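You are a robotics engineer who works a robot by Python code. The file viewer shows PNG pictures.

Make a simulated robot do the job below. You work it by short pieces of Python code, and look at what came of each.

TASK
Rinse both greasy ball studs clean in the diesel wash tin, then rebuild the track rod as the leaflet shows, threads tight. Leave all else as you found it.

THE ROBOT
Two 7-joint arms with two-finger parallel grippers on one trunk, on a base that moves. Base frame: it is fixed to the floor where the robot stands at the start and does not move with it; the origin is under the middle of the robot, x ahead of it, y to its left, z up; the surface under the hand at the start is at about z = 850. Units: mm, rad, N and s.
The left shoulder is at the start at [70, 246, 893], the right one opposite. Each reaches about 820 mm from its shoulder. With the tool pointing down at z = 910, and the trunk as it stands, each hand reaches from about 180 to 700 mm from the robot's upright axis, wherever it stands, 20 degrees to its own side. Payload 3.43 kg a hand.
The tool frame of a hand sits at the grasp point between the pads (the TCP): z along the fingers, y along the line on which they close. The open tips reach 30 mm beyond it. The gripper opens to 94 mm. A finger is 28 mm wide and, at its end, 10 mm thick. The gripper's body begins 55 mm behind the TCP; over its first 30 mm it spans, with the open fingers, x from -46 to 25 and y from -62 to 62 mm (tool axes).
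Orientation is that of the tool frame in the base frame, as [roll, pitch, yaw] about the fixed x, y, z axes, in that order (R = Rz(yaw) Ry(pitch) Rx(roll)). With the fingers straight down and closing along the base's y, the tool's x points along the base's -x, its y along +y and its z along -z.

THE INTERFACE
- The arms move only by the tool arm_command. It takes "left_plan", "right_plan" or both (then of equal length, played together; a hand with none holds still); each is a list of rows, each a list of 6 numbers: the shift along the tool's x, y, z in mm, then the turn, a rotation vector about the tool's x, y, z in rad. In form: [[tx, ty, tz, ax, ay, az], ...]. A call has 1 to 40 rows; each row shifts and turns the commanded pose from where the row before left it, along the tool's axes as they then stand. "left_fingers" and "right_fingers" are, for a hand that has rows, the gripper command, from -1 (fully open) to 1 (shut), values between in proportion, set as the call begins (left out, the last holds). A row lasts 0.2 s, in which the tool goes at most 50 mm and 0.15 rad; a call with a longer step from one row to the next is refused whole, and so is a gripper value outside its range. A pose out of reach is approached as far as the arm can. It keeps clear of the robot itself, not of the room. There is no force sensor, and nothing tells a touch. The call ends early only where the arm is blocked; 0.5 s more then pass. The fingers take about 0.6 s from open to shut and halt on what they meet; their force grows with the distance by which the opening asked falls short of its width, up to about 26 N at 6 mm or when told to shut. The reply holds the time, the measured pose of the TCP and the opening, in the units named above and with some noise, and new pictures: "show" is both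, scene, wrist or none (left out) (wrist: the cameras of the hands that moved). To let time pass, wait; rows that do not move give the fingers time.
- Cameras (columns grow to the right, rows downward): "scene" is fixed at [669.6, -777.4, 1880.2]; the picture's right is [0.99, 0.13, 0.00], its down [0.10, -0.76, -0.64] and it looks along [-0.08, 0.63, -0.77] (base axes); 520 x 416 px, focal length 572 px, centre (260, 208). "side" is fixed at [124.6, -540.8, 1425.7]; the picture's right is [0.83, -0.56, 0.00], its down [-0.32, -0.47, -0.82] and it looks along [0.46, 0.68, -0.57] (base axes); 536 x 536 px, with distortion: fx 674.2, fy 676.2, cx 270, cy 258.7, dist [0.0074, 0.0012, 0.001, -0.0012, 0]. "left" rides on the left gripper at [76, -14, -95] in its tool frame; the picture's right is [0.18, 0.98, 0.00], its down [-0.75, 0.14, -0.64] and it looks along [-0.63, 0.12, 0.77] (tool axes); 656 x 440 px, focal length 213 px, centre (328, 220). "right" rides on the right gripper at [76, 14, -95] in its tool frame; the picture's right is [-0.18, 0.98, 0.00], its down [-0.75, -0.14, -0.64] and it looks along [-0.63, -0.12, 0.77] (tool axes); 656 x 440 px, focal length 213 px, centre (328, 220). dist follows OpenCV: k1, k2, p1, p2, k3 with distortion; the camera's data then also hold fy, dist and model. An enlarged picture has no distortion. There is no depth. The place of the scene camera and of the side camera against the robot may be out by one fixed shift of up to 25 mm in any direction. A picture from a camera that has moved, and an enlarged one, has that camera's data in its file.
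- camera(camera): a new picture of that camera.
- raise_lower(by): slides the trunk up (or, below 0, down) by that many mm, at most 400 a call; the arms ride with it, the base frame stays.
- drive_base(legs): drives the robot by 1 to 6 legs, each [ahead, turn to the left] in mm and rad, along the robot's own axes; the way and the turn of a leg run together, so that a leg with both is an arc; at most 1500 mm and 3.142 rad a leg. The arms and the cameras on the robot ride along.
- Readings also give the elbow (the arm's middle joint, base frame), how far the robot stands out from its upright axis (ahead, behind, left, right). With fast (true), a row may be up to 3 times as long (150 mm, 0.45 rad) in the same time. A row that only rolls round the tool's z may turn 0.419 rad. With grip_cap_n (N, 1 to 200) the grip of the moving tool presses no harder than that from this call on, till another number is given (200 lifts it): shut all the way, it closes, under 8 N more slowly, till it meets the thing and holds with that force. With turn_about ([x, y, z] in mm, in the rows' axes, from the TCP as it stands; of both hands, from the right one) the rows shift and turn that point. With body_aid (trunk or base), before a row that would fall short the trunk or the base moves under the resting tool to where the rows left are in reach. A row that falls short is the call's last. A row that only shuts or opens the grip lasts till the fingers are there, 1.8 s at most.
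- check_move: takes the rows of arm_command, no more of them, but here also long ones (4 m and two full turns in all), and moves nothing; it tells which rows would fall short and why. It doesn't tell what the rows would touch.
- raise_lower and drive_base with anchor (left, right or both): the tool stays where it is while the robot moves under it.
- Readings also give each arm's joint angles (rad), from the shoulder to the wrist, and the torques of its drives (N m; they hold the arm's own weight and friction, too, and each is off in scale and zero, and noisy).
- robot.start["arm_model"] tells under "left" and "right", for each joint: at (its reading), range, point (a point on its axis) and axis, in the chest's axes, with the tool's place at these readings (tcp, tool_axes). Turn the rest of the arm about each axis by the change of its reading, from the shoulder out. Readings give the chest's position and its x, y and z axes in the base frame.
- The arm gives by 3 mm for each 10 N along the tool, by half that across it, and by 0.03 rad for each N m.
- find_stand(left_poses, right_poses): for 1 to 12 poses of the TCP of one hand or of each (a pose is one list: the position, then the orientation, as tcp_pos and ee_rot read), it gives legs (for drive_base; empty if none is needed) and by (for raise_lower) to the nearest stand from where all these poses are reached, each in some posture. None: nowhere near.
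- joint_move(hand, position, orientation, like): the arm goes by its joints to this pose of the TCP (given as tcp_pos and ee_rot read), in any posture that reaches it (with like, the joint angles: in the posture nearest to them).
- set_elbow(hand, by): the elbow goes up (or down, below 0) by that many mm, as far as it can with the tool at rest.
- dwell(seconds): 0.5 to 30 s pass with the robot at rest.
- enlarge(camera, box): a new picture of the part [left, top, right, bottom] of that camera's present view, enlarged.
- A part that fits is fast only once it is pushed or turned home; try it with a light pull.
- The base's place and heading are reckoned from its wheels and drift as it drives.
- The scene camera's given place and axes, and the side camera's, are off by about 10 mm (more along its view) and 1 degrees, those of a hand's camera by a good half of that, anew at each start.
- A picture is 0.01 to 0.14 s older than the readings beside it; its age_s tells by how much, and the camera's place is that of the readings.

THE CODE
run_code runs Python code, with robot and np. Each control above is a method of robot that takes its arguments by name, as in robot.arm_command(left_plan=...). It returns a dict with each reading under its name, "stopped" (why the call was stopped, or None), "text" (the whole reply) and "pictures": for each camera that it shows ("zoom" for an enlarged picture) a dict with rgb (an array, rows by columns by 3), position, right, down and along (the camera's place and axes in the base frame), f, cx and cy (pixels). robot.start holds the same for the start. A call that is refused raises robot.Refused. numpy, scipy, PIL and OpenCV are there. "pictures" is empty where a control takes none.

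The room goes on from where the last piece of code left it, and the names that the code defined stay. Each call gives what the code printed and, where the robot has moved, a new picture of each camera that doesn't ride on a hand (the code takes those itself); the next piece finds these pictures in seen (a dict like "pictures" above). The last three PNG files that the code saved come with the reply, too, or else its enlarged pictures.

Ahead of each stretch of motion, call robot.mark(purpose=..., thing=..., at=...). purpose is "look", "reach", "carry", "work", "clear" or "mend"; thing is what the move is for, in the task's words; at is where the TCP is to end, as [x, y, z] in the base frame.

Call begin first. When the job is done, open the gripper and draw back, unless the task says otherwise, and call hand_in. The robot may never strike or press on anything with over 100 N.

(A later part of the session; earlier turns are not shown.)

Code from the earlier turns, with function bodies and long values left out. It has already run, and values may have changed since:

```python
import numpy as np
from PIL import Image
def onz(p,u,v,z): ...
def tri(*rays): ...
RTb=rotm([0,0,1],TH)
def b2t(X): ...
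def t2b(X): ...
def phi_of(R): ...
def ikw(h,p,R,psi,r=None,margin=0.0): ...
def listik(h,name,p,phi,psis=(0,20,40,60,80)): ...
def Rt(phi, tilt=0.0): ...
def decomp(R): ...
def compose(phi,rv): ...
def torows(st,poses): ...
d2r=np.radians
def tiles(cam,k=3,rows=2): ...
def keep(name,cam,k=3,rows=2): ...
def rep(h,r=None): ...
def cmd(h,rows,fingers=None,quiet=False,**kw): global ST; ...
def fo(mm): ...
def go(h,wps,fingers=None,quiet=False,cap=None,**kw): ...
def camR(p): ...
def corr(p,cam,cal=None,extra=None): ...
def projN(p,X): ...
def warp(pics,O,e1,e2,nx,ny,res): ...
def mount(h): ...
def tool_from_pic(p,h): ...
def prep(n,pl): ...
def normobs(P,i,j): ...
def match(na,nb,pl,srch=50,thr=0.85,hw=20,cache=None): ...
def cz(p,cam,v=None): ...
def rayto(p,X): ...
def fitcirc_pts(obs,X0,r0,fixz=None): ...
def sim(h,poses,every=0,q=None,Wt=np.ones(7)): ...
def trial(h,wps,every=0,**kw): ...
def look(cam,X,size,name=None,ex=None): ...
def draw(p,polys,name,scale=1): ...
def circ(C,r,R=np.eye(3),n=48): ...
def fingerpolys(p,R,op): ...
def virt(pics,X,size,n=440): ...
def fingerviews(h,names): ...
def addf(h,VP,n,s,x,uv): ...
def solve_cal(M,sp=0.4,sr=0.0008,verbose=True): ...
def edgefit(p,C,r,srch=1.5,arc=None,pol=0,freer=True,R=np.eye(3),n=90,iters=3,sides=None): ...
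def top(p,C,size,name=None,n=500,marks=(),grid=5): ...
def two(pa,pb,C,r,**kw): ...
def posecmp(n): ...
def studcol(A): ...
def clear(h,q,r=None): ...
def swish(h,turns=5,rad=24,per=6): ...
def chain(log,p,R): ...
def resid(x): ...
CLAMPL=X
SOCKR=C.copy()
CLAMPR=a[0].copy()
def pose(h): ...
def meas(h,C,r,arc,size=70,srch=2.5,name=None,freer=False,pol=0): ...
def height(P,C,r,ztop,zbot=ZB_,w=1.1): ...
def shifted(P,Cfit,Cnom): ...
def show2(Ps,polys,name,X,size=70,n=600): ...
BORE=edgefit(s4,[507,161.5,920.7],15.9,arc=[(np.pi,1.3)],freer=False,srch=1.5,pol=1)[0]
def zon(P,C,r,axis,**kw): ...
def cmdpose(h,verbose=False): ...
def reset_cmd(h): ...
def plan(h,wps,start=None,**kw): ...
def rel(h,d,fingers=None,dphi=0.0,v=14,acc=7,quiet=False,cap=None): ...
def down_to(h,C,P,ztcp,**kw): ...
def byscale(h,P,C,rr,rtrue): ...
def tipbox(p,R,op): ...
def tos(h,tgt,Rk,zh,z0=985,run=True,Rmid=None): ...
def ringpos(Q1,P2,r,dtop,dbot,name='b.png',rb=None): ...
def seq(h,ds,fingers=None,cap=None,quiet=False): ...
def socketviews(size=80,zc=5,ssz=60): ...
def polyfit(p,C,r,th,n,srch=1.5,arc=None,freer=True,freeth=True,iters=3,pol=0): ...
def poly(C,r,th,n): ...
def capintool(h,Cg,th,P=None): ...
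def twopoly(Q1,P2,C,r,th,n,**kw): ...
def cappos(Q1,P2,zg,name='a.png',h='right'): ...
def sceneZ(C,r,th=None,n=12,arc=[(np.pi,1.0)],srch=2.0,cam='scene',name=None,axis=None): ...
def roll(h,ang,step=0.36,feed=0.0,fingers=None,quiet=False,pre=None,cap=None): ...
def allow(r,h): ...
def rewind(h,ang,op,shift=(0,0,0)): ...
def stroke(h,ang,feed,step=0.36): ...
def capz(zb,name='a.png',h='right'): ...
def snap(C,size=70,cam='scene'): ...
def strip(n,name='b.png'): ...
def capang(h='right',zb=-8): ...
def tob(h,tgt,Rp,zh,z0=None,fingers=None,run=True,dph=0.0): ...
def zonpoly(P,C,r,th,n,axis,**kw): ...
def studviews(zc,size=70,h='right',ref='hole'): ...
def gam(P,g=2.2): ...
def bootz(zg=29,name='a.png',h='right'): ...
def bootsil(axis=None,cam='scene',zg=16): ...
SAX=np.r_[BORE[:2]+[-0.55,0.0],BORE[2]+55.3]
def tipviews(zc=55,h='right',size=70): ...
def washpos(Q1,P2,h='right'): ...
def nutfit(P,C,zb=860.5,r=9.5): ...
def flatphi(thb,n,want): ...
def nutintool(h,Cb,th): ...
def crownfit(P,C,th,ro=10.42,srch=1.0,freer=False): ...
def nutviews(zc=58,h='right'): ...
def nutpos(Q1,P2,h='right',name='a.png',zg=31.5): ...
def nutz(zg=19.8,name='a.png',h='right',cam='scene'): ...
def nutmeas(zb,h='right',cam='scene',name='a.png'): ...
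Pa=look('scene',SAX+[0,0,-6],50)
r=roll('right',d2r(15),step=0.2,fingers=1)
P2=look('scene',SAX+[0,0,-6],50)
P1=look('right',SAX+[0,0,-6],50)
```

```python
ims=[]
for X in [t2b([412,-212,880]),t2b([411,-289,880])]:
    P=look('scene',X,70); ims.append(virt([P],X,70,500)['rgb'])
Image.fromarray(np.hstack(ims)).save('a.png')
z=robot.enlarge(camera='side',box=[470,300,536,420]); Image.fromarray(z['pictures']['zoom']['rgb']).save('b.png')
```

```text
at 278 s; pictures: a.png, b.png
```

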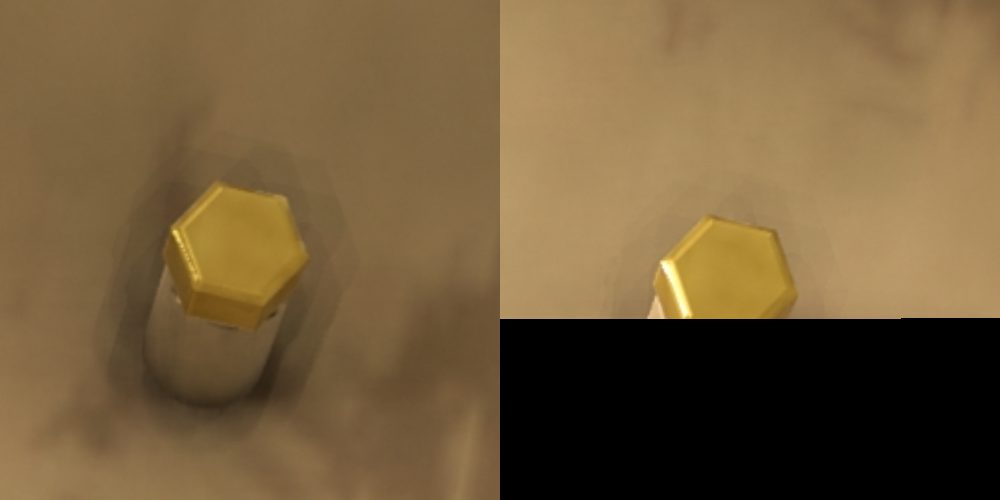

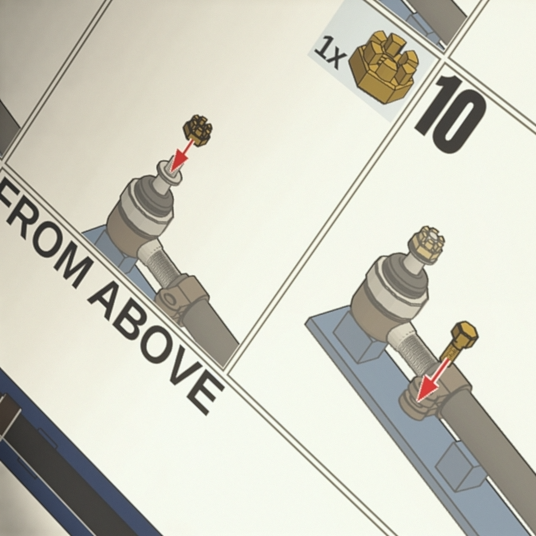

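```python
X=t2b([412,-212,880]); P=look('scene',X,70); V=virt([P],X,70,500)
Ct=onz(V,238,245,900); Cb=onz(V,208,352,860); print(Ct,Cb)
b=edgefit(P,Cb,9,arc=[(np.pi,1.3)],srch=1.5); print('sleeve foot',b)
a=max((polyfit(P,Ct,8.5,th,6,srch=1.5,arc=[(0,1.5)]) for th in np.arange(0,1.05,0.15)),key=lambda a:a[3]); print(a,np.degrees(a[2])%60)
o,d=rayto(P,a[0]); t=(b[0][:2]-o[:2])@d[:2]/(d[:2]@d[:2]); B1=o+d*t; print('bolt1 top',B1,b2t(B1),a[1]*t/np.linalg.norm(a[0]-o)); TB1=a[2]
im1=draw(V,[(poly(a[0],a[1],a[2],6),(0,255,255)),(circ(b[0],b[1]),(255,0,255)),(poly(B1-[0,0,7],a[1],a[2],6),(0,255,0))],'tmp.jpg')
X=t2b([411,-289,880]); P=look('scene',X,70); V=virt([P],X,70,500); Ct=onz(V,228,278,B1[2])
a=max((polyfit(P,Ct,8.5,th,6,srch=1.5,arc=[(0,1.5)]) for th in np.arange(0,1.05,0.15)),key=lambda a:a[3]); print(a,np.degrees(a[2])%60,b2t(a[0])); B2=a[0];TB2=a[2]
im2=draw(V,[(poly(a[0],a[1],a[2],6),(0,255,255))],'tmp.jpg')
Image.fromarray(np.hstack([im1,im2])).save('a.png')
ims=[]
for cam in ['scene','side']:
    P=look(cam,CLAMPR,70); ims.append(virt([P],CLAMPR,70,500)['rgb'])
P=look('scene',CLAMPL,70); ims.append(virt([P],CLAMPL,70,500)['rgb'])
Image.fromarray(np.hstack(ims)).save('b.png')
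```

```text
[ 767.88 -341.87  900.  ] [ 769.02 -340.54  860.  ]
sleeve foot (array([ 768.27, -340.55,  860.  ]), np.float64(8.828248399121199), 0.6756756756756757)
(array([ 768.03, -342.03,  900.  ]), np.float64(8.676356333524149), np.float64(1.4489566792724202), 0.9824561403508771) 23.01910241960053
bolt1 top [ 768.39 -340.58  896.85] [ 409.39 -219.72  896.85] 8.70421605058833
(array([ 757.58, -421.69,  896.85]), np.float64(9.05480706836359), np.float64(0.3898353344473606), 0.9473684210526315) 22.33591936890468 [ 407.97 -301.53  896.85]
at 278 s; pictures: a.png, b.png
```

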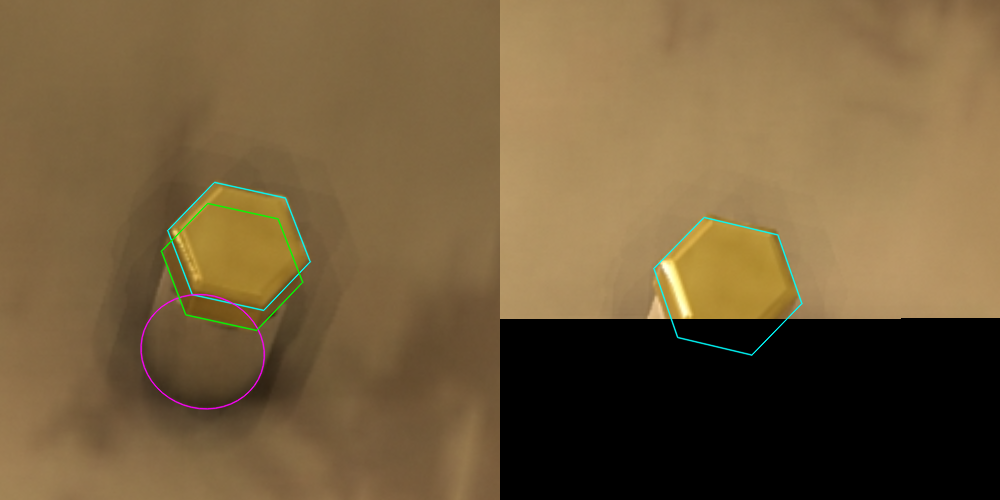

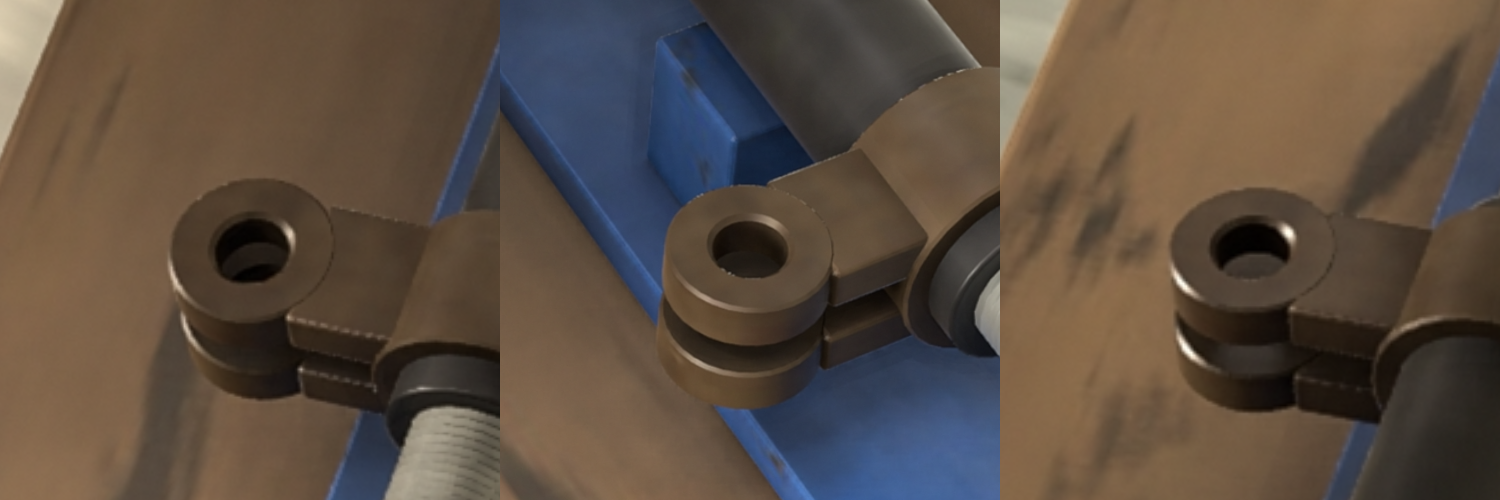

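```python
Ps=[look(c,CLAMPR+RTb@[18,0,-5],100) for c in ['scene','side']]
print('ear',two(Ps[0],Ps[1],CLAMPR,11.5,arc=[(0,1.4)],srch=1.2),'hole',two(Ps[0],Ps[1],CLAMPR,5.5,srch=1.0))
print(b2t(CLAMPR),b2t(CLAMPL),b2t(SOCKR),b2t(BORE))
ax=BORE-SOCKR; ax[2]=0; ax/=np.linalg.norm(ax); nr=np.array([ax[1],-ax[0],0]); print(ax,nr,(CLAMPR-SOCKR)@nr,(CLAMPR-SOCKR)@ax,(CLAMPL-BORE)@nr,(CLAMPL-BORE)@ax)
Rr=np.c_[nr,[0,0,1],ax]
Cc=SOCKR+ax*((CLAMPR-SOCKR)@ax-10); Cc[2]=897
Vs=[virt([P],CLAMPR+RTb@[18,0,-5],100,750) for P in Ps]
ims=[draw(V,[(circ(Cc,20,Rr),(255,0,255)),(circ(CLAMPR,11.5),(0,255,255)),(circ(CLAMPR-[0,0,20],11.5),(0,255,255))],'tmp.jpg') for V in Vs]
Image.fromarray(np.hstack(ims)).save('a.png')
```

```text
ear (array([ 419.62, -206.94,  907.18]), np.float64(11.96), [0.1, 0.1], 0.72, 0.78) hole (array([ 419.49, -206.99,  906.97]), np.float64(5.29), [0.0, 0.0], 0.84, 0.92)
[  47.2  -127.28  907.32] [ 52.52 168.03 907.45] [  83.9  -209.77  920.68] [ 92.1  249.74 920.7 ]
[0.13 0.99 0.  ] [ 0.99 -0.13  0.  ] -38.160939427771055 81.8238790765531 -38.1151784222214 -82.39865747402507
at 278 s; pictures: a.png
```

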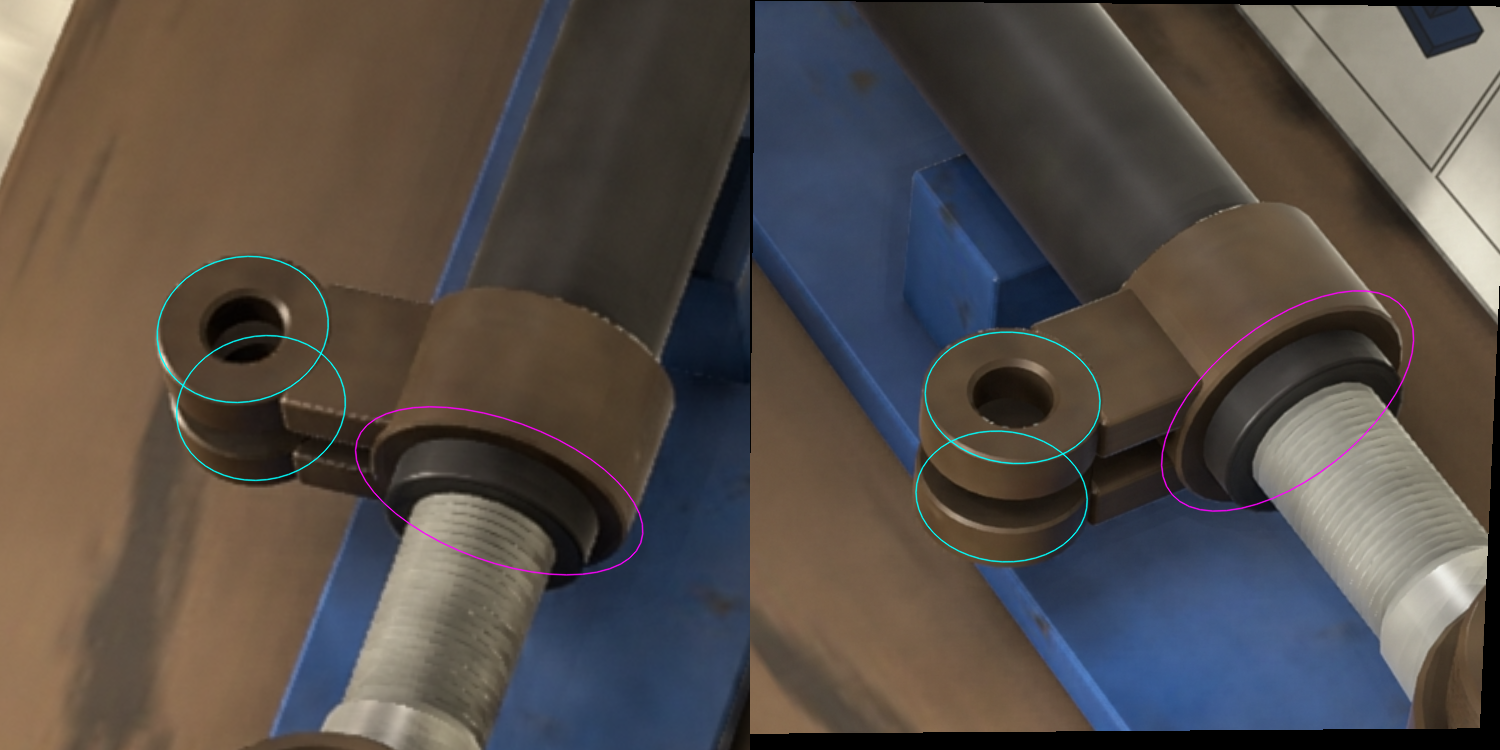

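```python
h='right'; p,R=cmdpose(h)
for want in (-70,-40):
    ph=flatphi(TB2,6,want); print('phi',ph); Rp=Rt(d2r(ph))
    wps=[(np.r_[p[:2],p[2]+45],R),(t2b([330,280,1040]),Rt(d2r(-60))),(t2b([440,190,1030]),Rt(d2r(-55))),(t2b([440,-120,1015]),Rt(d2r(-60))),(np.r_[B2[:2],985]+RTb@[3,20,0],Rp),(np.r_[B2[:2],944],Rp)]
    trial(h,wps,3,blend=15)
```

```text
phi -61.06408063109532
  sim 0 [  92.  249. 1007.] psi 43 [2.23 0.14 0.89 2.08 1.76 0.97 0.19] (120, 312) err 0.0
  sim 3 [ 168.  259. 1041.] psi 45 [ 2.25  0.29  0.85  1.96  1.8   1.11 -0.24] (108, 292) err 0.0
  sim 6 [ 292.  275. 1040.] psi 46 [ 2.14  0.35  0.77  1.63  1.82  1.23 -0.83] (73, 250) err 0.0
  sim 9 [ 399.  224. 1034.] psi 47 [ 2.1   0.5   0.69  1.45  1.81  1.29 -1.25] (59, 145) err 0.0
  sim 12 [ 440.  116. 1026.] psi 51 [ 2.22  0.77  0.54  1.59  1.72  1.27 -1.4 ] (69, 104) err 0.0
  sim 15 [ 440.   -9. 1020.] psi 59 [ 2.57  1.1   0.22  1.8   1.53  1.32 -1.49] (68, 103) err 0.0
  sim 18 [ 437. -133. 1012.] psi 34 [ 2.93  0.86 -0.47  1.86  2.01  0.95 -1.78] (67, 105) err 0.0
  sim 21 [ 416. -254.  990.] psi 18 [ 2.94  0.77 -0.86  1.83  2.43  0.74 -2.24] (51, 127) err 0.0
  sim 24 [ 408. -302.  944.] psi 16 [ 2.92  0.91 -0.95  1.73  2.46  0.66 -2.34] (60, 135) err 0.0
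  worst clear [51, 103] limit margin 0.02
  25 rows; every row is in reach
phi -61.06408063109532
  sim 0 [  92.  249. 1007.] psi 43 [2.23 0.14 0.89 2.08 1.76 0.97 0.19] (120, 312) err 0.0
  sim 3 [ 168.  259. 1041.] psi 45 [ 2.25  0.29  0.85  1.96  1.8   1.11 -0.24] (108, 292) err 0.0
  sim 6 [ 292.  275. 1040.] psi 46 [ 2.14  0.35  0.77  1.63  1.82  1.23 -0.83] (73, 250) err 0.0
  sim 9 [ 399.  224. 1034.] psi 47 [ 2.1   0.5   0.69  1.45  1.81  1.29 -1.25] (59, 145) err 0.0
  sim 12 [ 440.  116. 1026.] psi 51 [ 2.22  0.77  0.54  1.59  1.72  1.27 -1.4 ] (69, 104) err 0.0
  sim 15 [ 440.   -9. 1020.] psi 59 [ 2.57  1.1   0.22  1.8   1.53  1.32 -1.49] (68, 103) err 0.0
  sim 18 [ 437. -133. 1012.] psi 34 [ 2.93  0.86 -0.47  1.86  2.01  0.95 -1.78] (67, 105) err 0.0
  sim 21 [ 416. -254.  990.] psi 18 [ 2.94  0.77 -0.86  1.83  2.43  0.74 -2.24] (51, 127) err 0.0
  sim 24 [ 408. -302.  944.] psi 16 [ 2.92  0.91 -0.95  1.73  2.46  0.66 -2.34] (60, 135) err 0.0
  worst clear [51, 103] limit margin 0.02
  25 rows; every row is in reach
at 278 s; pictures: scene, side
```

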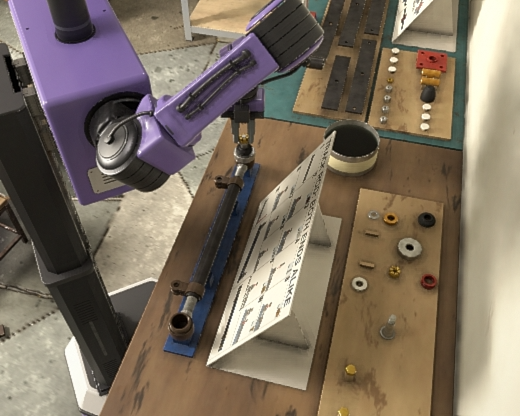

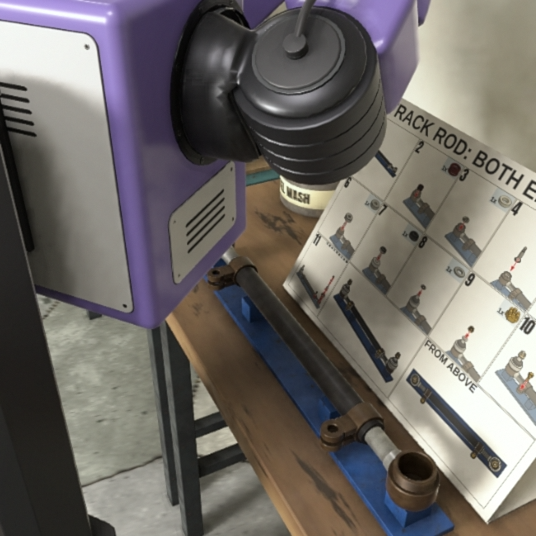

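```python
h='right'; p,R=cmdpose(h); Pn=look('scene',SAX+[0,0,-6],50)
ph=flatphi(TB2,6,-70); Rp=Rt(d2r(ph))
wps=[(np.r_[p[:2],p[2]+45],R),(t2b([330,280,1040]),Rt(d2r(-60))),(t2b([440,190,1030]),Rt(d2r(-55))),(t2b([440,-120,1015]),Rt(d2r(-60))),(np.r_[B2[:2],985]+RTb@[3,20,0],Rp),(np.r_[B2[:2],944],Rp)]
st,ps=plan(h,wps,blend=15,vend=10); rows=[[0]*6]+torows(st,ps)
robot.mark(purpose='reach',thing='clamp bolt',at=[float(B2[0]),float(B2[1]),922])
r=cmd(h,rows,fo(34))
Pm=look('scene',SAX+[0,0,-6],50)
Image.fromarray(np.hstack([virt([Pn],SAX+[0,0,-6],50,500)['rgb'],virt([Pm],SAX+[0,0,-6],50,500)['rgb']])).save('b.png')
P1=look(h,B2-[0,0,10],70); P2=look('scene',B2,70)
show2([P1,P2],[(poly(B2,8.5,TB2,6),(0,255,255))],'a.png',B2-[0,0,10],70)
```

```text
t=283.8 right p=[ 760.3 -421.   943. ] tab=[ 410.6 -300.5  943. ] phi=-60.7 tilt=[ 0.03 -0.06] open=34.5 q=[ 2.92  0.91 -0.94  1.72  2.44  0.67 -2.33] psi=17 clr=(62, 132) chestz=1248.0 tq=[  6.07 -14.3    2.31  -4.11  -0.09  -0.05  -0.04] stop=None
at 284 s; pictures: scene, side, b.png, a.png
```

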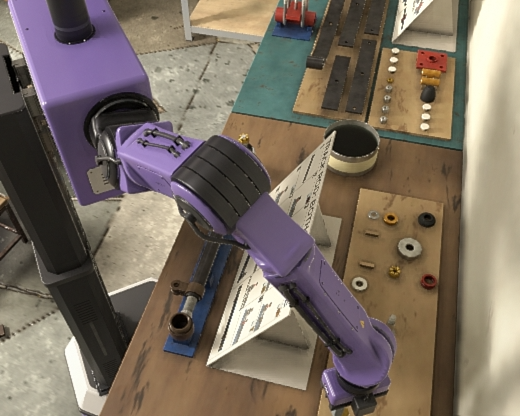

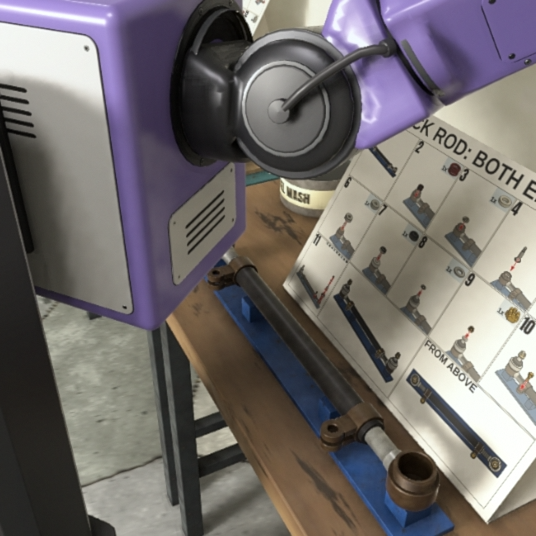

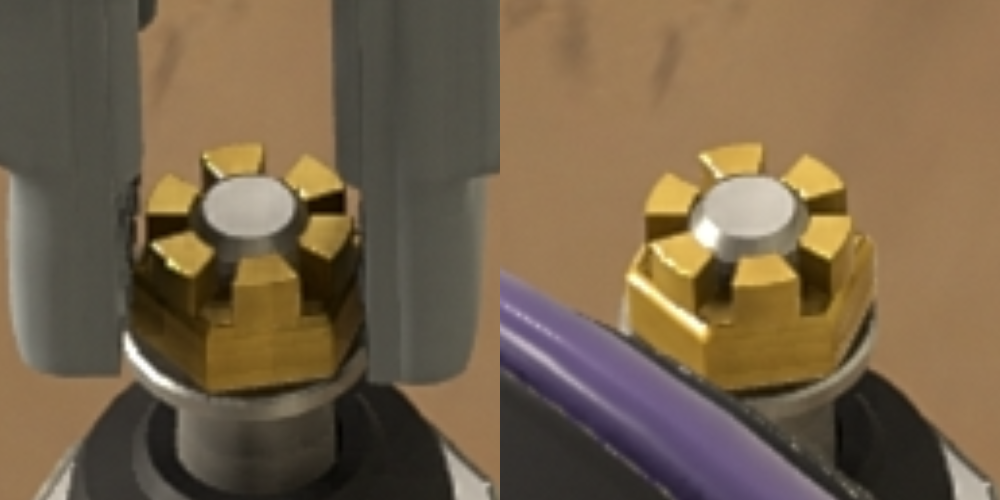

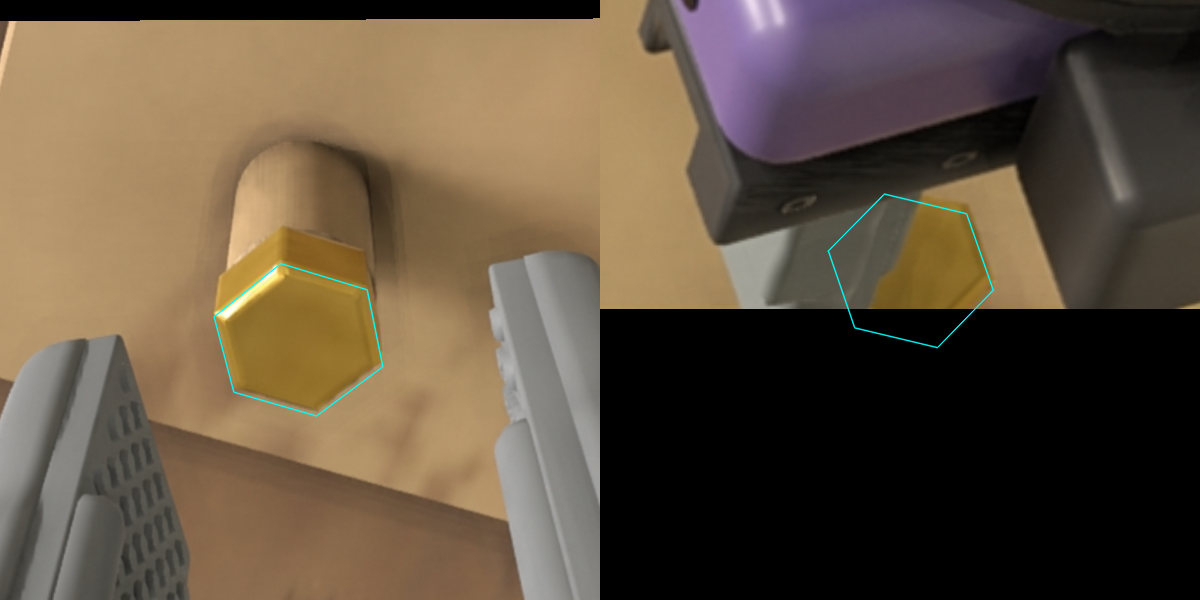

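```python
G1=gam(P1,1.0)
b=edgefit(P1,[B2[0],B2[1],860],8.7,arc=[(np.pi,1.2)],srch=2.0); print('foot',b)
a=polyfit(P1,B2,8.4,TB2,6,srch=1.2,arc=[(0,1.4)]); print('top far',a,np.degrees(a[2]))
c=polyfit(P1,B2-[0,0,7],8.5,TB2,6,srch=1.5,arc=[(np.pi,1.0)],freer=False,freeth=False); print('bottom near',c)
for nm,f in (('top',a),('bot',c)):
    o,d=rayto(P1,f[0]); t=(b[0][:2]-o[:2])@d[:2]/(d[:2]@d[:2]); print(nm,o+d*t)
print(pose(h)[0],tool_from_pic(P1['raw'],h)[0])
show2([P1],[(poly(*a[:3],6),(0,255,255)),(poly(*c[:3],6),(0,255,0)),(circ(b[0],b[1]),(255,0,255))],'a.png',B2-[0,0,14],50,800)
```

```text
foot (array([ 757.42, -420.85,  860.  ]), np.float64(8.709456350608614), 0.7058823529411765)
top far (array([ 757.36, -421.25,  896.85]), np.float64(8.390107712321132), np.float64(0.39615536401808343), 1.0) 22.698030389704975
bottom near (array([ 757.41, -420.45,  889.85]), np.float64(8.5), np.float64(0.3898353344473606), 0.7297297297297297)
top [ 757.29 -420.87  897.54]
bot [ 757.48 -420.84  889.11]
[ 760.53 -421.31  943.27] [ 760.86 -420.78  943.05]
at 284 s; pictures: a.png
```

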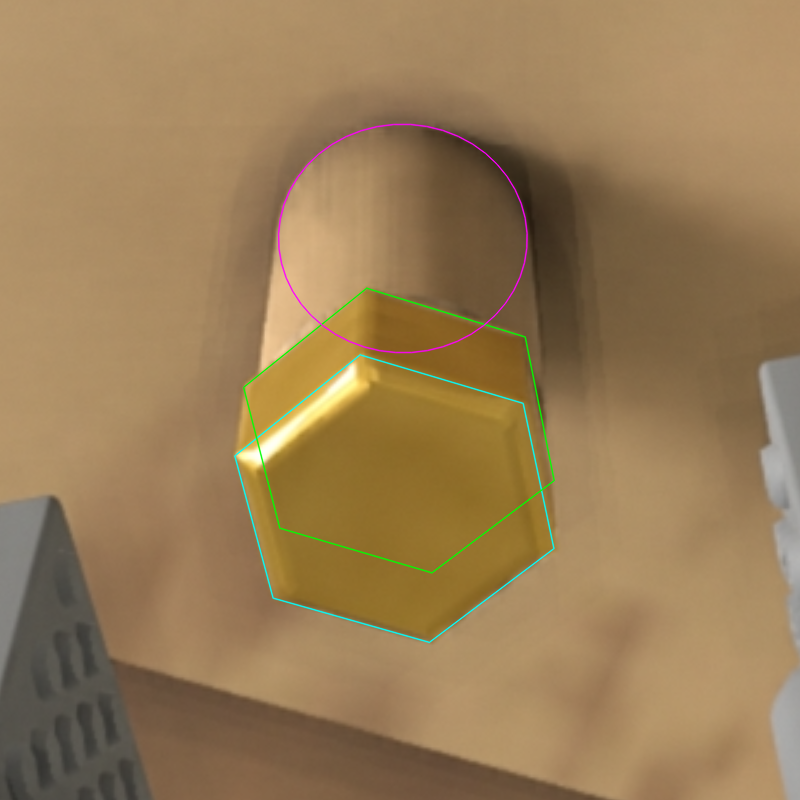

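```python
cmdpose(h,True)
r=down_to(h,np.array([757.4,-420.85,893]),P1,920.3)
P1=look(h,B2-[0,0,10],60); pp,Rr=tool_from_pic(P1['raw'],h)
a=polyfit(P1,[757.4,-420.85,897.5],8.4,TB2,6,srch=1.5,arc=[(0,1.4)]); print('top far',a,a[0]-pp,pose(h)[0])
show2([P1],[(poly(*a[:3],6),(0,255,255))],'a.png',B2-[0,0,5],50,600)
```

```text
actual-cmd [ 2.9   0.37 -0.73] [-1.57 -0.78  6.24]
move [ -3.44  -0.18 -22.97]
t=285.0 right p=[ 757.3 -420.3  920.6] tab=[ 407.5 -300.2  920.6] phi=-60.7 tilt=[ 0.03 -0.06] open=34.5 q=[ 2.88  0.96 -0.92  1.71  2.42  0.62 -2.29] psi=17 clr=(51, 136) chestz=1248.0 tq=[  5.92 -14.1    2.53  -4.3   -0.02   0.11  -0.01] stop=None
top far (array([ 757.09, -420.19,  897.5 ]), np.float64(8.34836515169002), np.float64(0.40613183829791705), 1.0) [ -0.07  -0.27 -22.13] [ 756.99 -420.66  920.1 ]
at 285 s; pictures: scene, side, a.png
```

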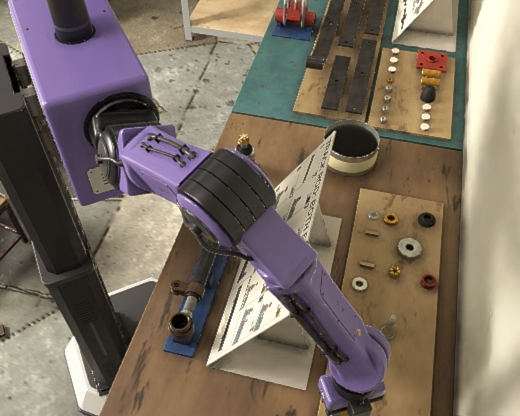

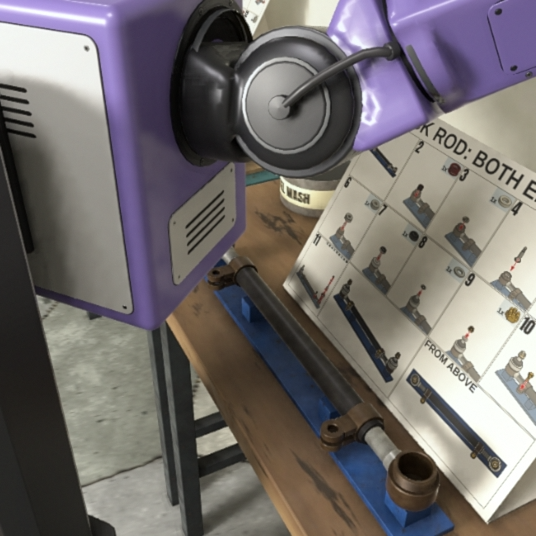

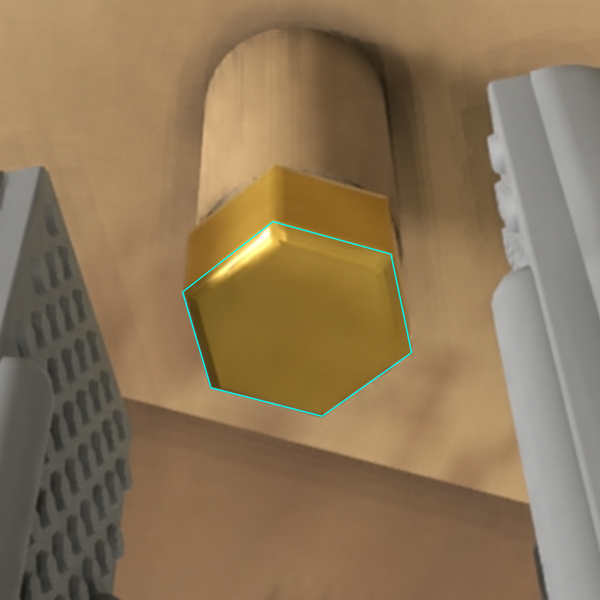

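```python
r=cmd(h,[[0]*6],1)
Pg=look(h,B2-[0,0,10],60)
robot.mark(purpose='carry',thing='clamp bolt',at=[float(CLAMPL[0]),float(CLAMPL[1]),965])
if 14<r['right_opening']<20.5:
    r=rel(h,[0,0,45],v=12,acc=5)
    p,R=pose(h); P1=look(h,p-[0,0,45],70)
    Image.fromarray(np.hstack([virt([Pg],B2-[0,0,5],50,600)['rgb'],virt([gam(P1,1.2)],p-[0,0,45],60,600)['rgb']])).save('a.png'); cmdpose(h,True)
```

```text
t=285.6 right p=[ 757.6 -420.4  920.2] tab=[ 407.8 -300.2  920.2] phi=-60.7 tilt=[ 0.03 -0.06] open=15.6 q=[ 2.88  0.97 -0.92  1.71  2.42  0.62 -2.29] psi=17 clr=(50, 136) chestz=1248.0 tq=[  6.18 -14.32   2.19  -3.78   0.03  -0.02  -0.05] stop=None
t=287.2 right p=[ 757.8 -420.4  964.8] tab=[ 408.  -300.2  964.8] phi=-60.7 tilt=[ 0.03 -0.06] open=15.6 q=[ 2.97  0.85 -0.97  1.76  2.46  0.7  -2.35] psi=16 clr=(53, 136) chestz=1247.8 tq=[  6.32 -14.43   2.23  -4.3    0.01   0.02  -0.12] stop=None
actual-cmd [ 2.91  1.19 -0.92] [-1.47 -0.81  6.03]
at 287 s; pictures: scene, side, a.png
```

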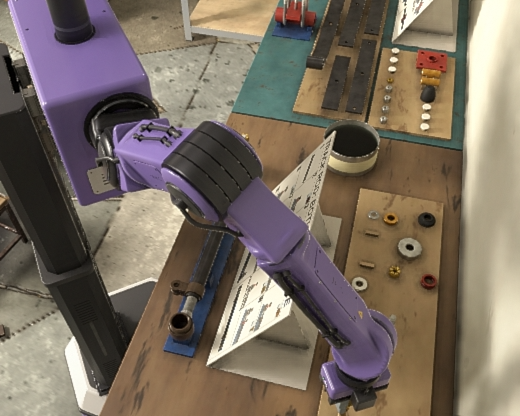

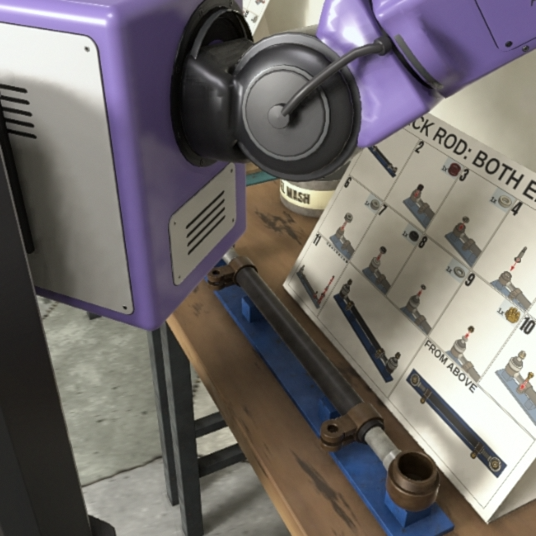

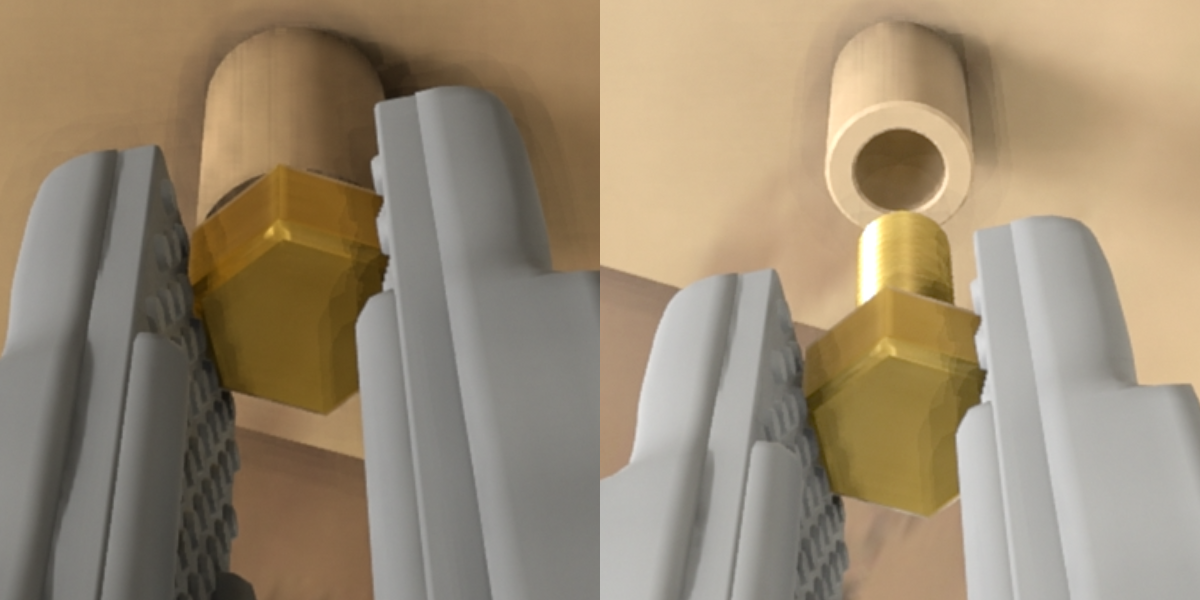

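```python
pp,Rr=tool_from_pic(P1['raw'],h); G1=gam(P1,1.0)
best=max((edgefit(G1,pp+Rr@[0,0,L],5.0,arc=[(np.pi,1.3)],srch=1.2,freer=False) for L in (52,55,58,61)),key=lambda a:a[2]); print(best)
o,d=rayto(P1,best[0]); o_=Rr.T@(o-pp); d_=Rr.T@d; t=-(o_[:2]@d_[:2])/(d_[:2]@d_[:2]); print('tip on axis, tool frame',o_+d_*t)
s=edgefit(G1,[757.4,-420.85,888],8.9,srch=2.5); s2=edgefit(G1,s[0],5.6,srch=1.0); print(s,s2)
o,d=rayto(P1,s2[0]); ft=edgefit(G1,[757.4,-420.85,860],8.7,arc=[(np.pi,1.2)],srch=2.0); t=(ft[0][:2]-o[:2])@d[:2]/(d[:2]@d[:2]); print('sleeve top',o+d*t)
show2([G1],[(circ(best[0],5),(0,255,255)),(circ(s[0],s[1]),(255,0,255)),(circ(s2[0],s2[1]),(255,0,255))],'a.png',pp-[0,0,55],50,700)
p,R=cmdpose(h)
for phk in (75,):
    wps=[(np.r_[p[:2],1010]+RTb@[3,10,0],None),(t2b([440,-120,1030]),Rt(d2r(-60))),(t2b([440,190,1035]),Rt(d2r(-55))),(t2b([330,280,1040]),Rt(d2r(-58))),(t2b([170,215,1045]),Rt(d2r(0))),(np.r_[CLAMPL[:2],1020],Rt(d2r(60))),(np.r_[CLAMPL[:2],972],Rt(d2r(phk)))]
    trial(h,wps,2,blend=15)
```

```text
(array([ 758.07, -421.92,  907.17]), 5.0, 0.9459459459459459)
tip on axis, tool frame [-0.    0.02 55.22]
(array([ 757.43, -420.99,  888.  ]), np.float64(8.737930489034289), 0.6) (array([ 757.61, -421.15,  888.  ]), np.float64(5.343314130748533), 0.8666666666666667)
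sleeve top [ 757.58 -420.99  888.35]
  sim 0 [ 405. -300.  975.] psi 15 [ 2.97  0.81 -0.98  1.78  2.5   0.71 -2.38] (47, 137) err 0.0
  sim 2 [ 413. -262. 1013.] psi 14 [ 2.94  0.68 -0.9   1.84  2.55  0.77 -2.36] (44, 129) err 0.0
  sim 4 [ 428. -181. 1023.] psi 13 [ 2.82  0.6  -0.68  1.87  2.58  0.78 -2.19] (59, 114) err 0.0
  sim 6 [ 440. -100. 1030.] psi 11 [ 2.7   0.5  -0.47  1.85  2.62  0.8  -2.05] (71, 103) err 0.0
  sim 8 [ 440.  -18. 1032.] psi 10 [ 2.59  0.39 -0.29  1.81  2.67  0.82 -1.93] (70, 103) err 0.0
  sim 10 [ 440.   64. 1033.] psi 8 [ 2.47  0.28 -0.13  1.69  2.71  0.88 -1.84] (68, 103) err 0.0
  sim 12 [ 440.  147. 1034.] psi 6 [ 2.35  0.16 -0.01  1.51  2.74  0.98 -1.79] (77, 104) err 0.0
  sim 14 [ 407.  217. 1036.] psi 4 [ 2.3   0.02  0.08  1.43  2.77  1.02 -1.68] (61, 137) err 0.0
  sim 16 [ 343.  269. 1039.] psi 2 [ 2.34 -0.12  0.16  1.49  2.84  1.   -1.52] (62, 200) err 0.0
  sim 18 [ 292.  264. 1041.] psi 4 [ 2.44 -0.13  0.25  1.66  2.81  0.91 -1.61] (56, 256) err 0.0
  sim 20 [ 250.  247. 1043.] psi 6 [ 2.53 -0.1   0.33  1.84  2.75  0.82 -1.73] (47, 301) err 0.0
  sim 22 [ 208.  230. 1044.] psi 9 [ 2.61 -0.07  0.42  1.99  2.69  0.76 -1.84] (46, 343) err 0.0
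  sim 24 [ 168.  214. 1044.] psi 11 [ 2.67 -0.04  0.5   2.12  2.63  0.7  -1.94] (62, 383) err 0.0
  sim 26 [ 138.  202. 1038.] psi 13 [ 2.68 -0.03  0.57  2.21  2.56  0.66 -2.05] (74, 410) err 0.0
  sim 28 [ 108.  190. 1032.] psi 14 [ 2.69 -0.02  0.64  2.29  2.48  0.61 -2.15] (88, 413) err 0.0
  sim 30 [  78.  178. 1025.] psi 15 [ 2.7  -0.03  0.71  2.35  2.41  0.57 -2.25] (103, 418) err 0.0
  sim 32 [  53.  168. 1012.] psi 16 [ 2.68 -0.07  0.77  2.4   2.34  0.51 -2.33] (113, 423) err 0.0
  sim 34 [ 53. 168. 978.] psi 14 [ 2.59 -0.18  0.73  2.37  2.26  0.39 -2.38] (94, 427) err 0.0
  sim 35 [ 53. 168. 972.] psi 14 [ 2.58 -0.2   0.72  2.37  2.24  0.37 -2.39] (91, 428) err 0.0
  worst clear [40, 103] limit margin -0.0
  36 rows; every row is in reach
at 287 s; pictures: scene, side, a.png
```

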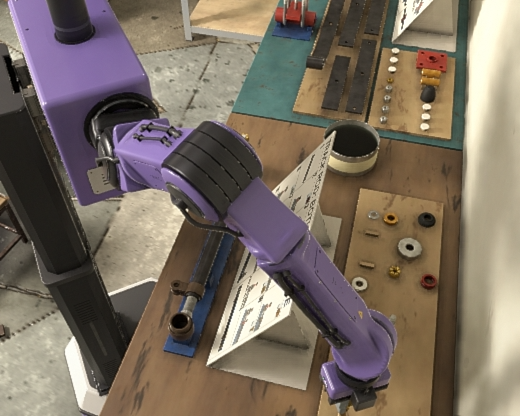

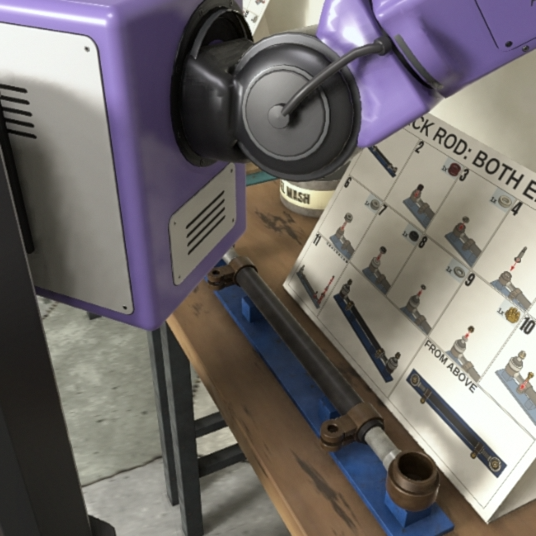

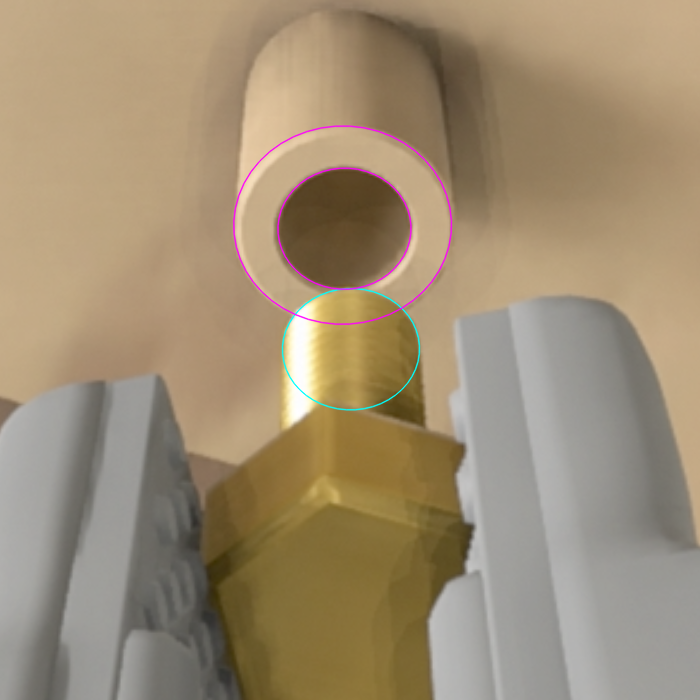

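```python
reset_cmd(h); p,R=cmdpose(h)
wps=[(np.r_[p[:2],1010]+RTb@[6,10,0],None),(t2b([440,-120,1030]),Rt(d2r(-60))),(t2b([440,190,1035]),Rt(d2r(-55))),(t2b([330,283,1040]),Rt(d2r(-58))),(t2b([170,218,1045]),Rt(d2r(0))),(np.r_[CLAMPL[:2],1020],Rt(d2r(60))),(np.r_[CLAMPL[:2],972],Rt(d2r(75)))]
r=go(h,wps,blend=15,vend=10)
P1=look(h,CLAMPL+[0,0,10],70); P2=look('scene',CLAMPL+[0,0,15],70)
p,R=pose(h); T=p+R@[0,0,55.2]
show2([P1,P2],[(circ(CLAMPL,11.9),(0,255,255)),(circ(CLAMPL,5.3),(0,255,255)),(circ(T,5),(255,0,255))],'a.png',CLAMPL+[0,0,12],60); cmdpose(h,True)
```

```text
t=294.9 right p=[461.   87.5 975. ] tab=[ 54.8 170.2 975. ] phi=75.0 tilt=[0.21 0.06] open=15.6 q=[ 2.43 -0.02  0.76  2.37  1.83  0.58 -2.19] psi=27 clr=(91, 367) chestz=1248.3 tq=[11.46  3.25  2.94 -1.83  0.   -0.09 -0.02] stop=None
actual-cmd [-1.17 -0.33 -0.84] [-0.46  0.32 -1.38]
at 295 s; pictures: scene, side, a.png
```

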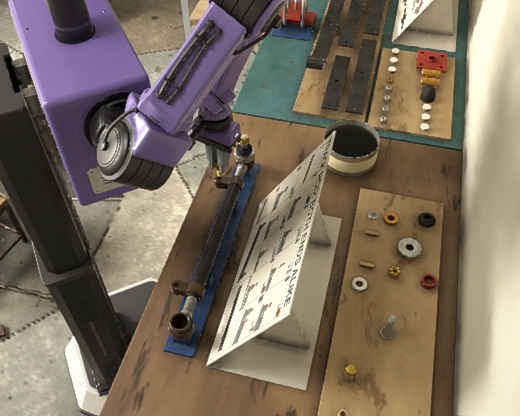

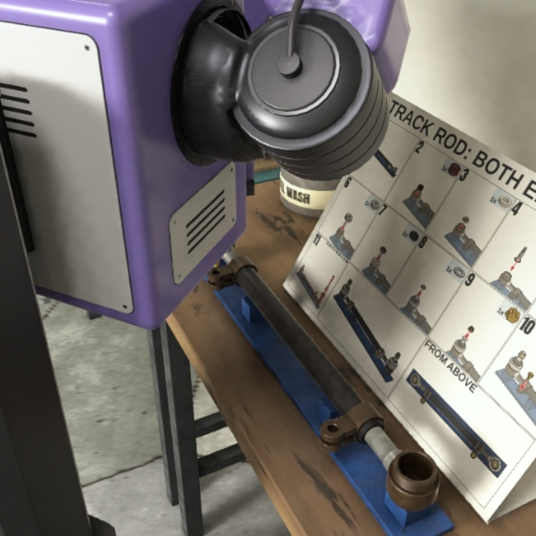

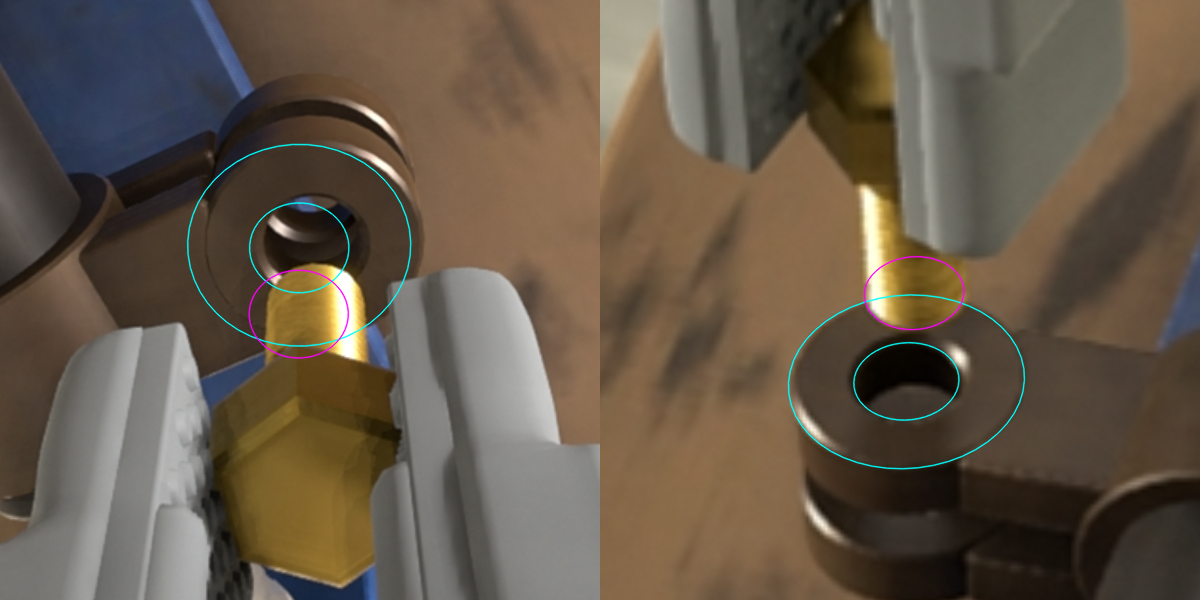

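```python
def boltpos(h,CL,cam='scene',L=55.2,name='a.png',off=(0,0,0)):
    P1=look(h,CL+[0,0,10],60); P2=look(cam,CL+[0,0,15],60); pp,Rr=tool_from_pic(P1['raw'],h); G1=gam(P1,1.5); G2=gam(P2,1.3)
    e2=edgefit(G2,CL,11.9,arc=[(np.pi/2,0.9),(-np.pi/2+0.6,0.3),(0.6,0.3)],srch=1.0,freer=False); h2=edgefit(G2,CL,5.3,srch=0.8,freer=False); print('fixed cam ear',e2[0]-CL,e2[2],'hole',h2[0]-CL,h2[2])
    h1=max((edgefit(G1,CL+[dx,dy,0],5.3,arc=[(np.pi,1.8)],srch=1.0,freer=False) for dx in(-1.5,0,1.5) for dy in (-1.5,0,1.5)),key=lambda a:a[2])
    t1=edgefit(G1,pp+Rr@[0,0,L],5.0,arc=[(np.pi,1.3)],srch=1.2,freer=False,pol=-1)
    Q1=shifted(P1,h1[0],h2[0]); T=t1[0]+(np.array(Q1['position'])-P1['position'])
    t2=max((edgefit(G2,T+[0,0,dz],5.0,arc=[(np.pi,1.3)],srch=1.2,freer=False,pol=-1) for dz in (-1.5,0,1.5)),key=lambda a:a[2])
    X,e=tri(rayto(Q1,T),rayto(P2,t2[0])); print('hand: hole',h1[0]-CL,h1[2],'tip in tool',Rr.T@(t1[0]-pp),t1[2],'| tip-hole hand only',t1[0]-h1[0],'| two views',X-h2[0],e,t2[2],'| tcp',pose(h)[0]-CL)
    ims=[draw(virt([G1],CL+[0,0,8],45,600),[(circ(h1[0],5.3),(0,255,255)),(circ(h1[0],11.9),(0,255,255)),(circ(t1[0],5),(255,0,255))],'tmp.jpg'),draw(virt([G2],CL+[0,0,8],45,600),[(circ(h2[0],5.3),(0,255,255)),(circ(t2[0],5),(255,0,255))],'tmp.jpg')]
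    Image.fromarray(np.hstack(ims)).save(name); return t1[0]-h1[0],X-h2[0]
for i in range(3): a,b=boltpos(h,CLAMPL)
```

```text
fixed cam ear [ 0.26 -0.16  0.  ] 0.6585365853658537 hole [-0.47  0.54  0.  ] 0.43333333333333335
hand: hole [-1.63  0.19  0.  ] 0.8823529411764706 tip in tool [-0.21  0.08 55.2 ] 0.8918918918918919 | tip-hole hand only [ 1.28  2.23 10.26] | two views [1.52 2.6  9.6 ] [0.1, 0.1] 0.9459459459459459 | tcp [ 1.38  1.55 66.71]
fixed cam ear [ 0.25 -0.16  0.  ] 0.6585365853658537 hole [-0.46  0.51  0.  ] 0.4
hand: hole [-1.64  0.19  0.  ] 0.8823529411764706 tip in tool [-0.21  0.08 55.2 ] 0.8918918918918919 | tip-hole hand only [ 1.29  2.23 10.26] | two views [1.52 2.6  9.59] [0.1, 0.1] 0.8378378378378378 | tcp [ 1.38  1.55 66.71]
fixed cam ear [ 0.24 -0.16  0.  ] 0.6341463414634146 hole [-0.46  0.54  0.  ] 0.43333333333333335
hand: hole [-1.64  0.19  0.  ] 0.8823529411764706 tip in tool [-0.21  0.09 55.2 ] 0.8918918918918919 | tip-hole hand only [ 1.28  2.23 10.26] | two views [1.51 2.59 9.62] [0.1, 0.1] 0.8918918918918919 | tcp [ 1.38  1.55 66.71]
at 295 s; pictures: a.png
```

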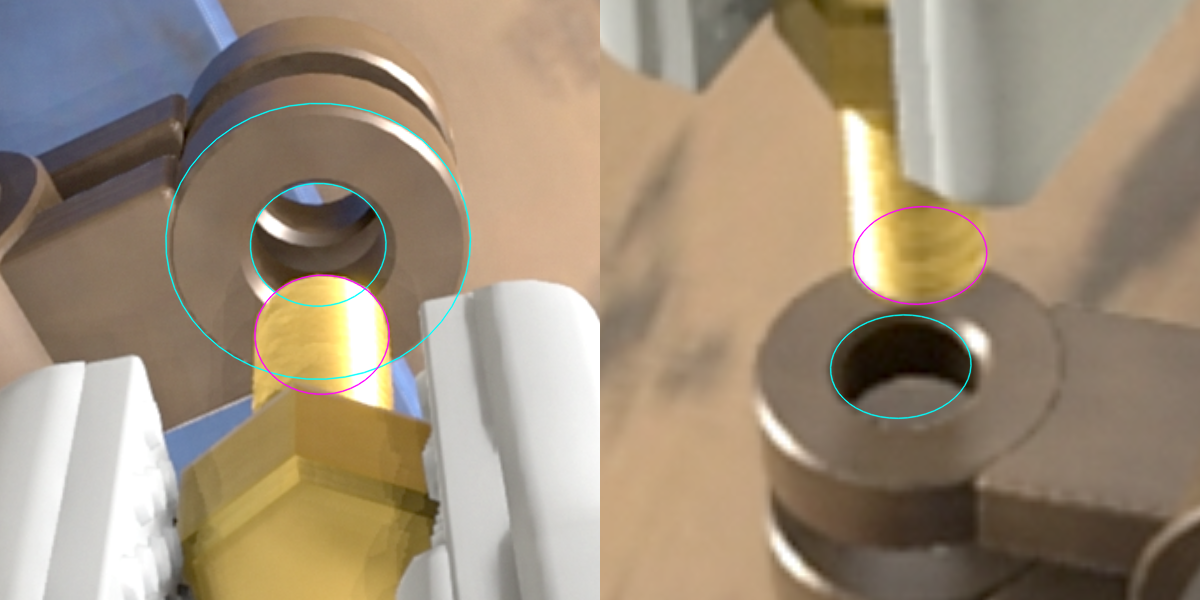

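```python
r=rel(h,[-1.4,-2.3,-6.5],v=5,acc=4); a,b=boltpos(h,CLAMPL); cmdpose(h,True)
```

```text
t=295.9 right p=[459.2  84.3 967.6] tab=[ 53.4 166.8 967.6] phi=75.0 tilt=[0.21 0.06] open=15.6 q=[ 2.42 -0.04  0.75  2.37  1.8   0.55 -2.15] psi=27 clr=(89, 370) chestz=1248.3 tq=[10.17  3.29  2.74 -1.87 -0.01 -0.05 -0.01] stop=None
fixed cam ear [ 0.27 -0.21  0.  ] 0.6585365853658537 hole [ 0.16 -0.2   0.  ] 0.45555555555555555
hand: hole [0.85 0.86 0.  ] 0.9019607843137255 tip in tool [-0.2   0.09 55.2 ] 0.8918918918918919 | tip-hole hand only [-1.4  -2.22  4.75] | two views [-0.89 -1.62  4.62] [0.6, 0.6] 0.9459459459459459 | tcp [ 0.27 -1.44 60.38]
actual-cmd [-0.68 -0.57 -0.23] [ 0.09  0.06 -1.74]
at 296 s; pictures: scene, side, a.png
```

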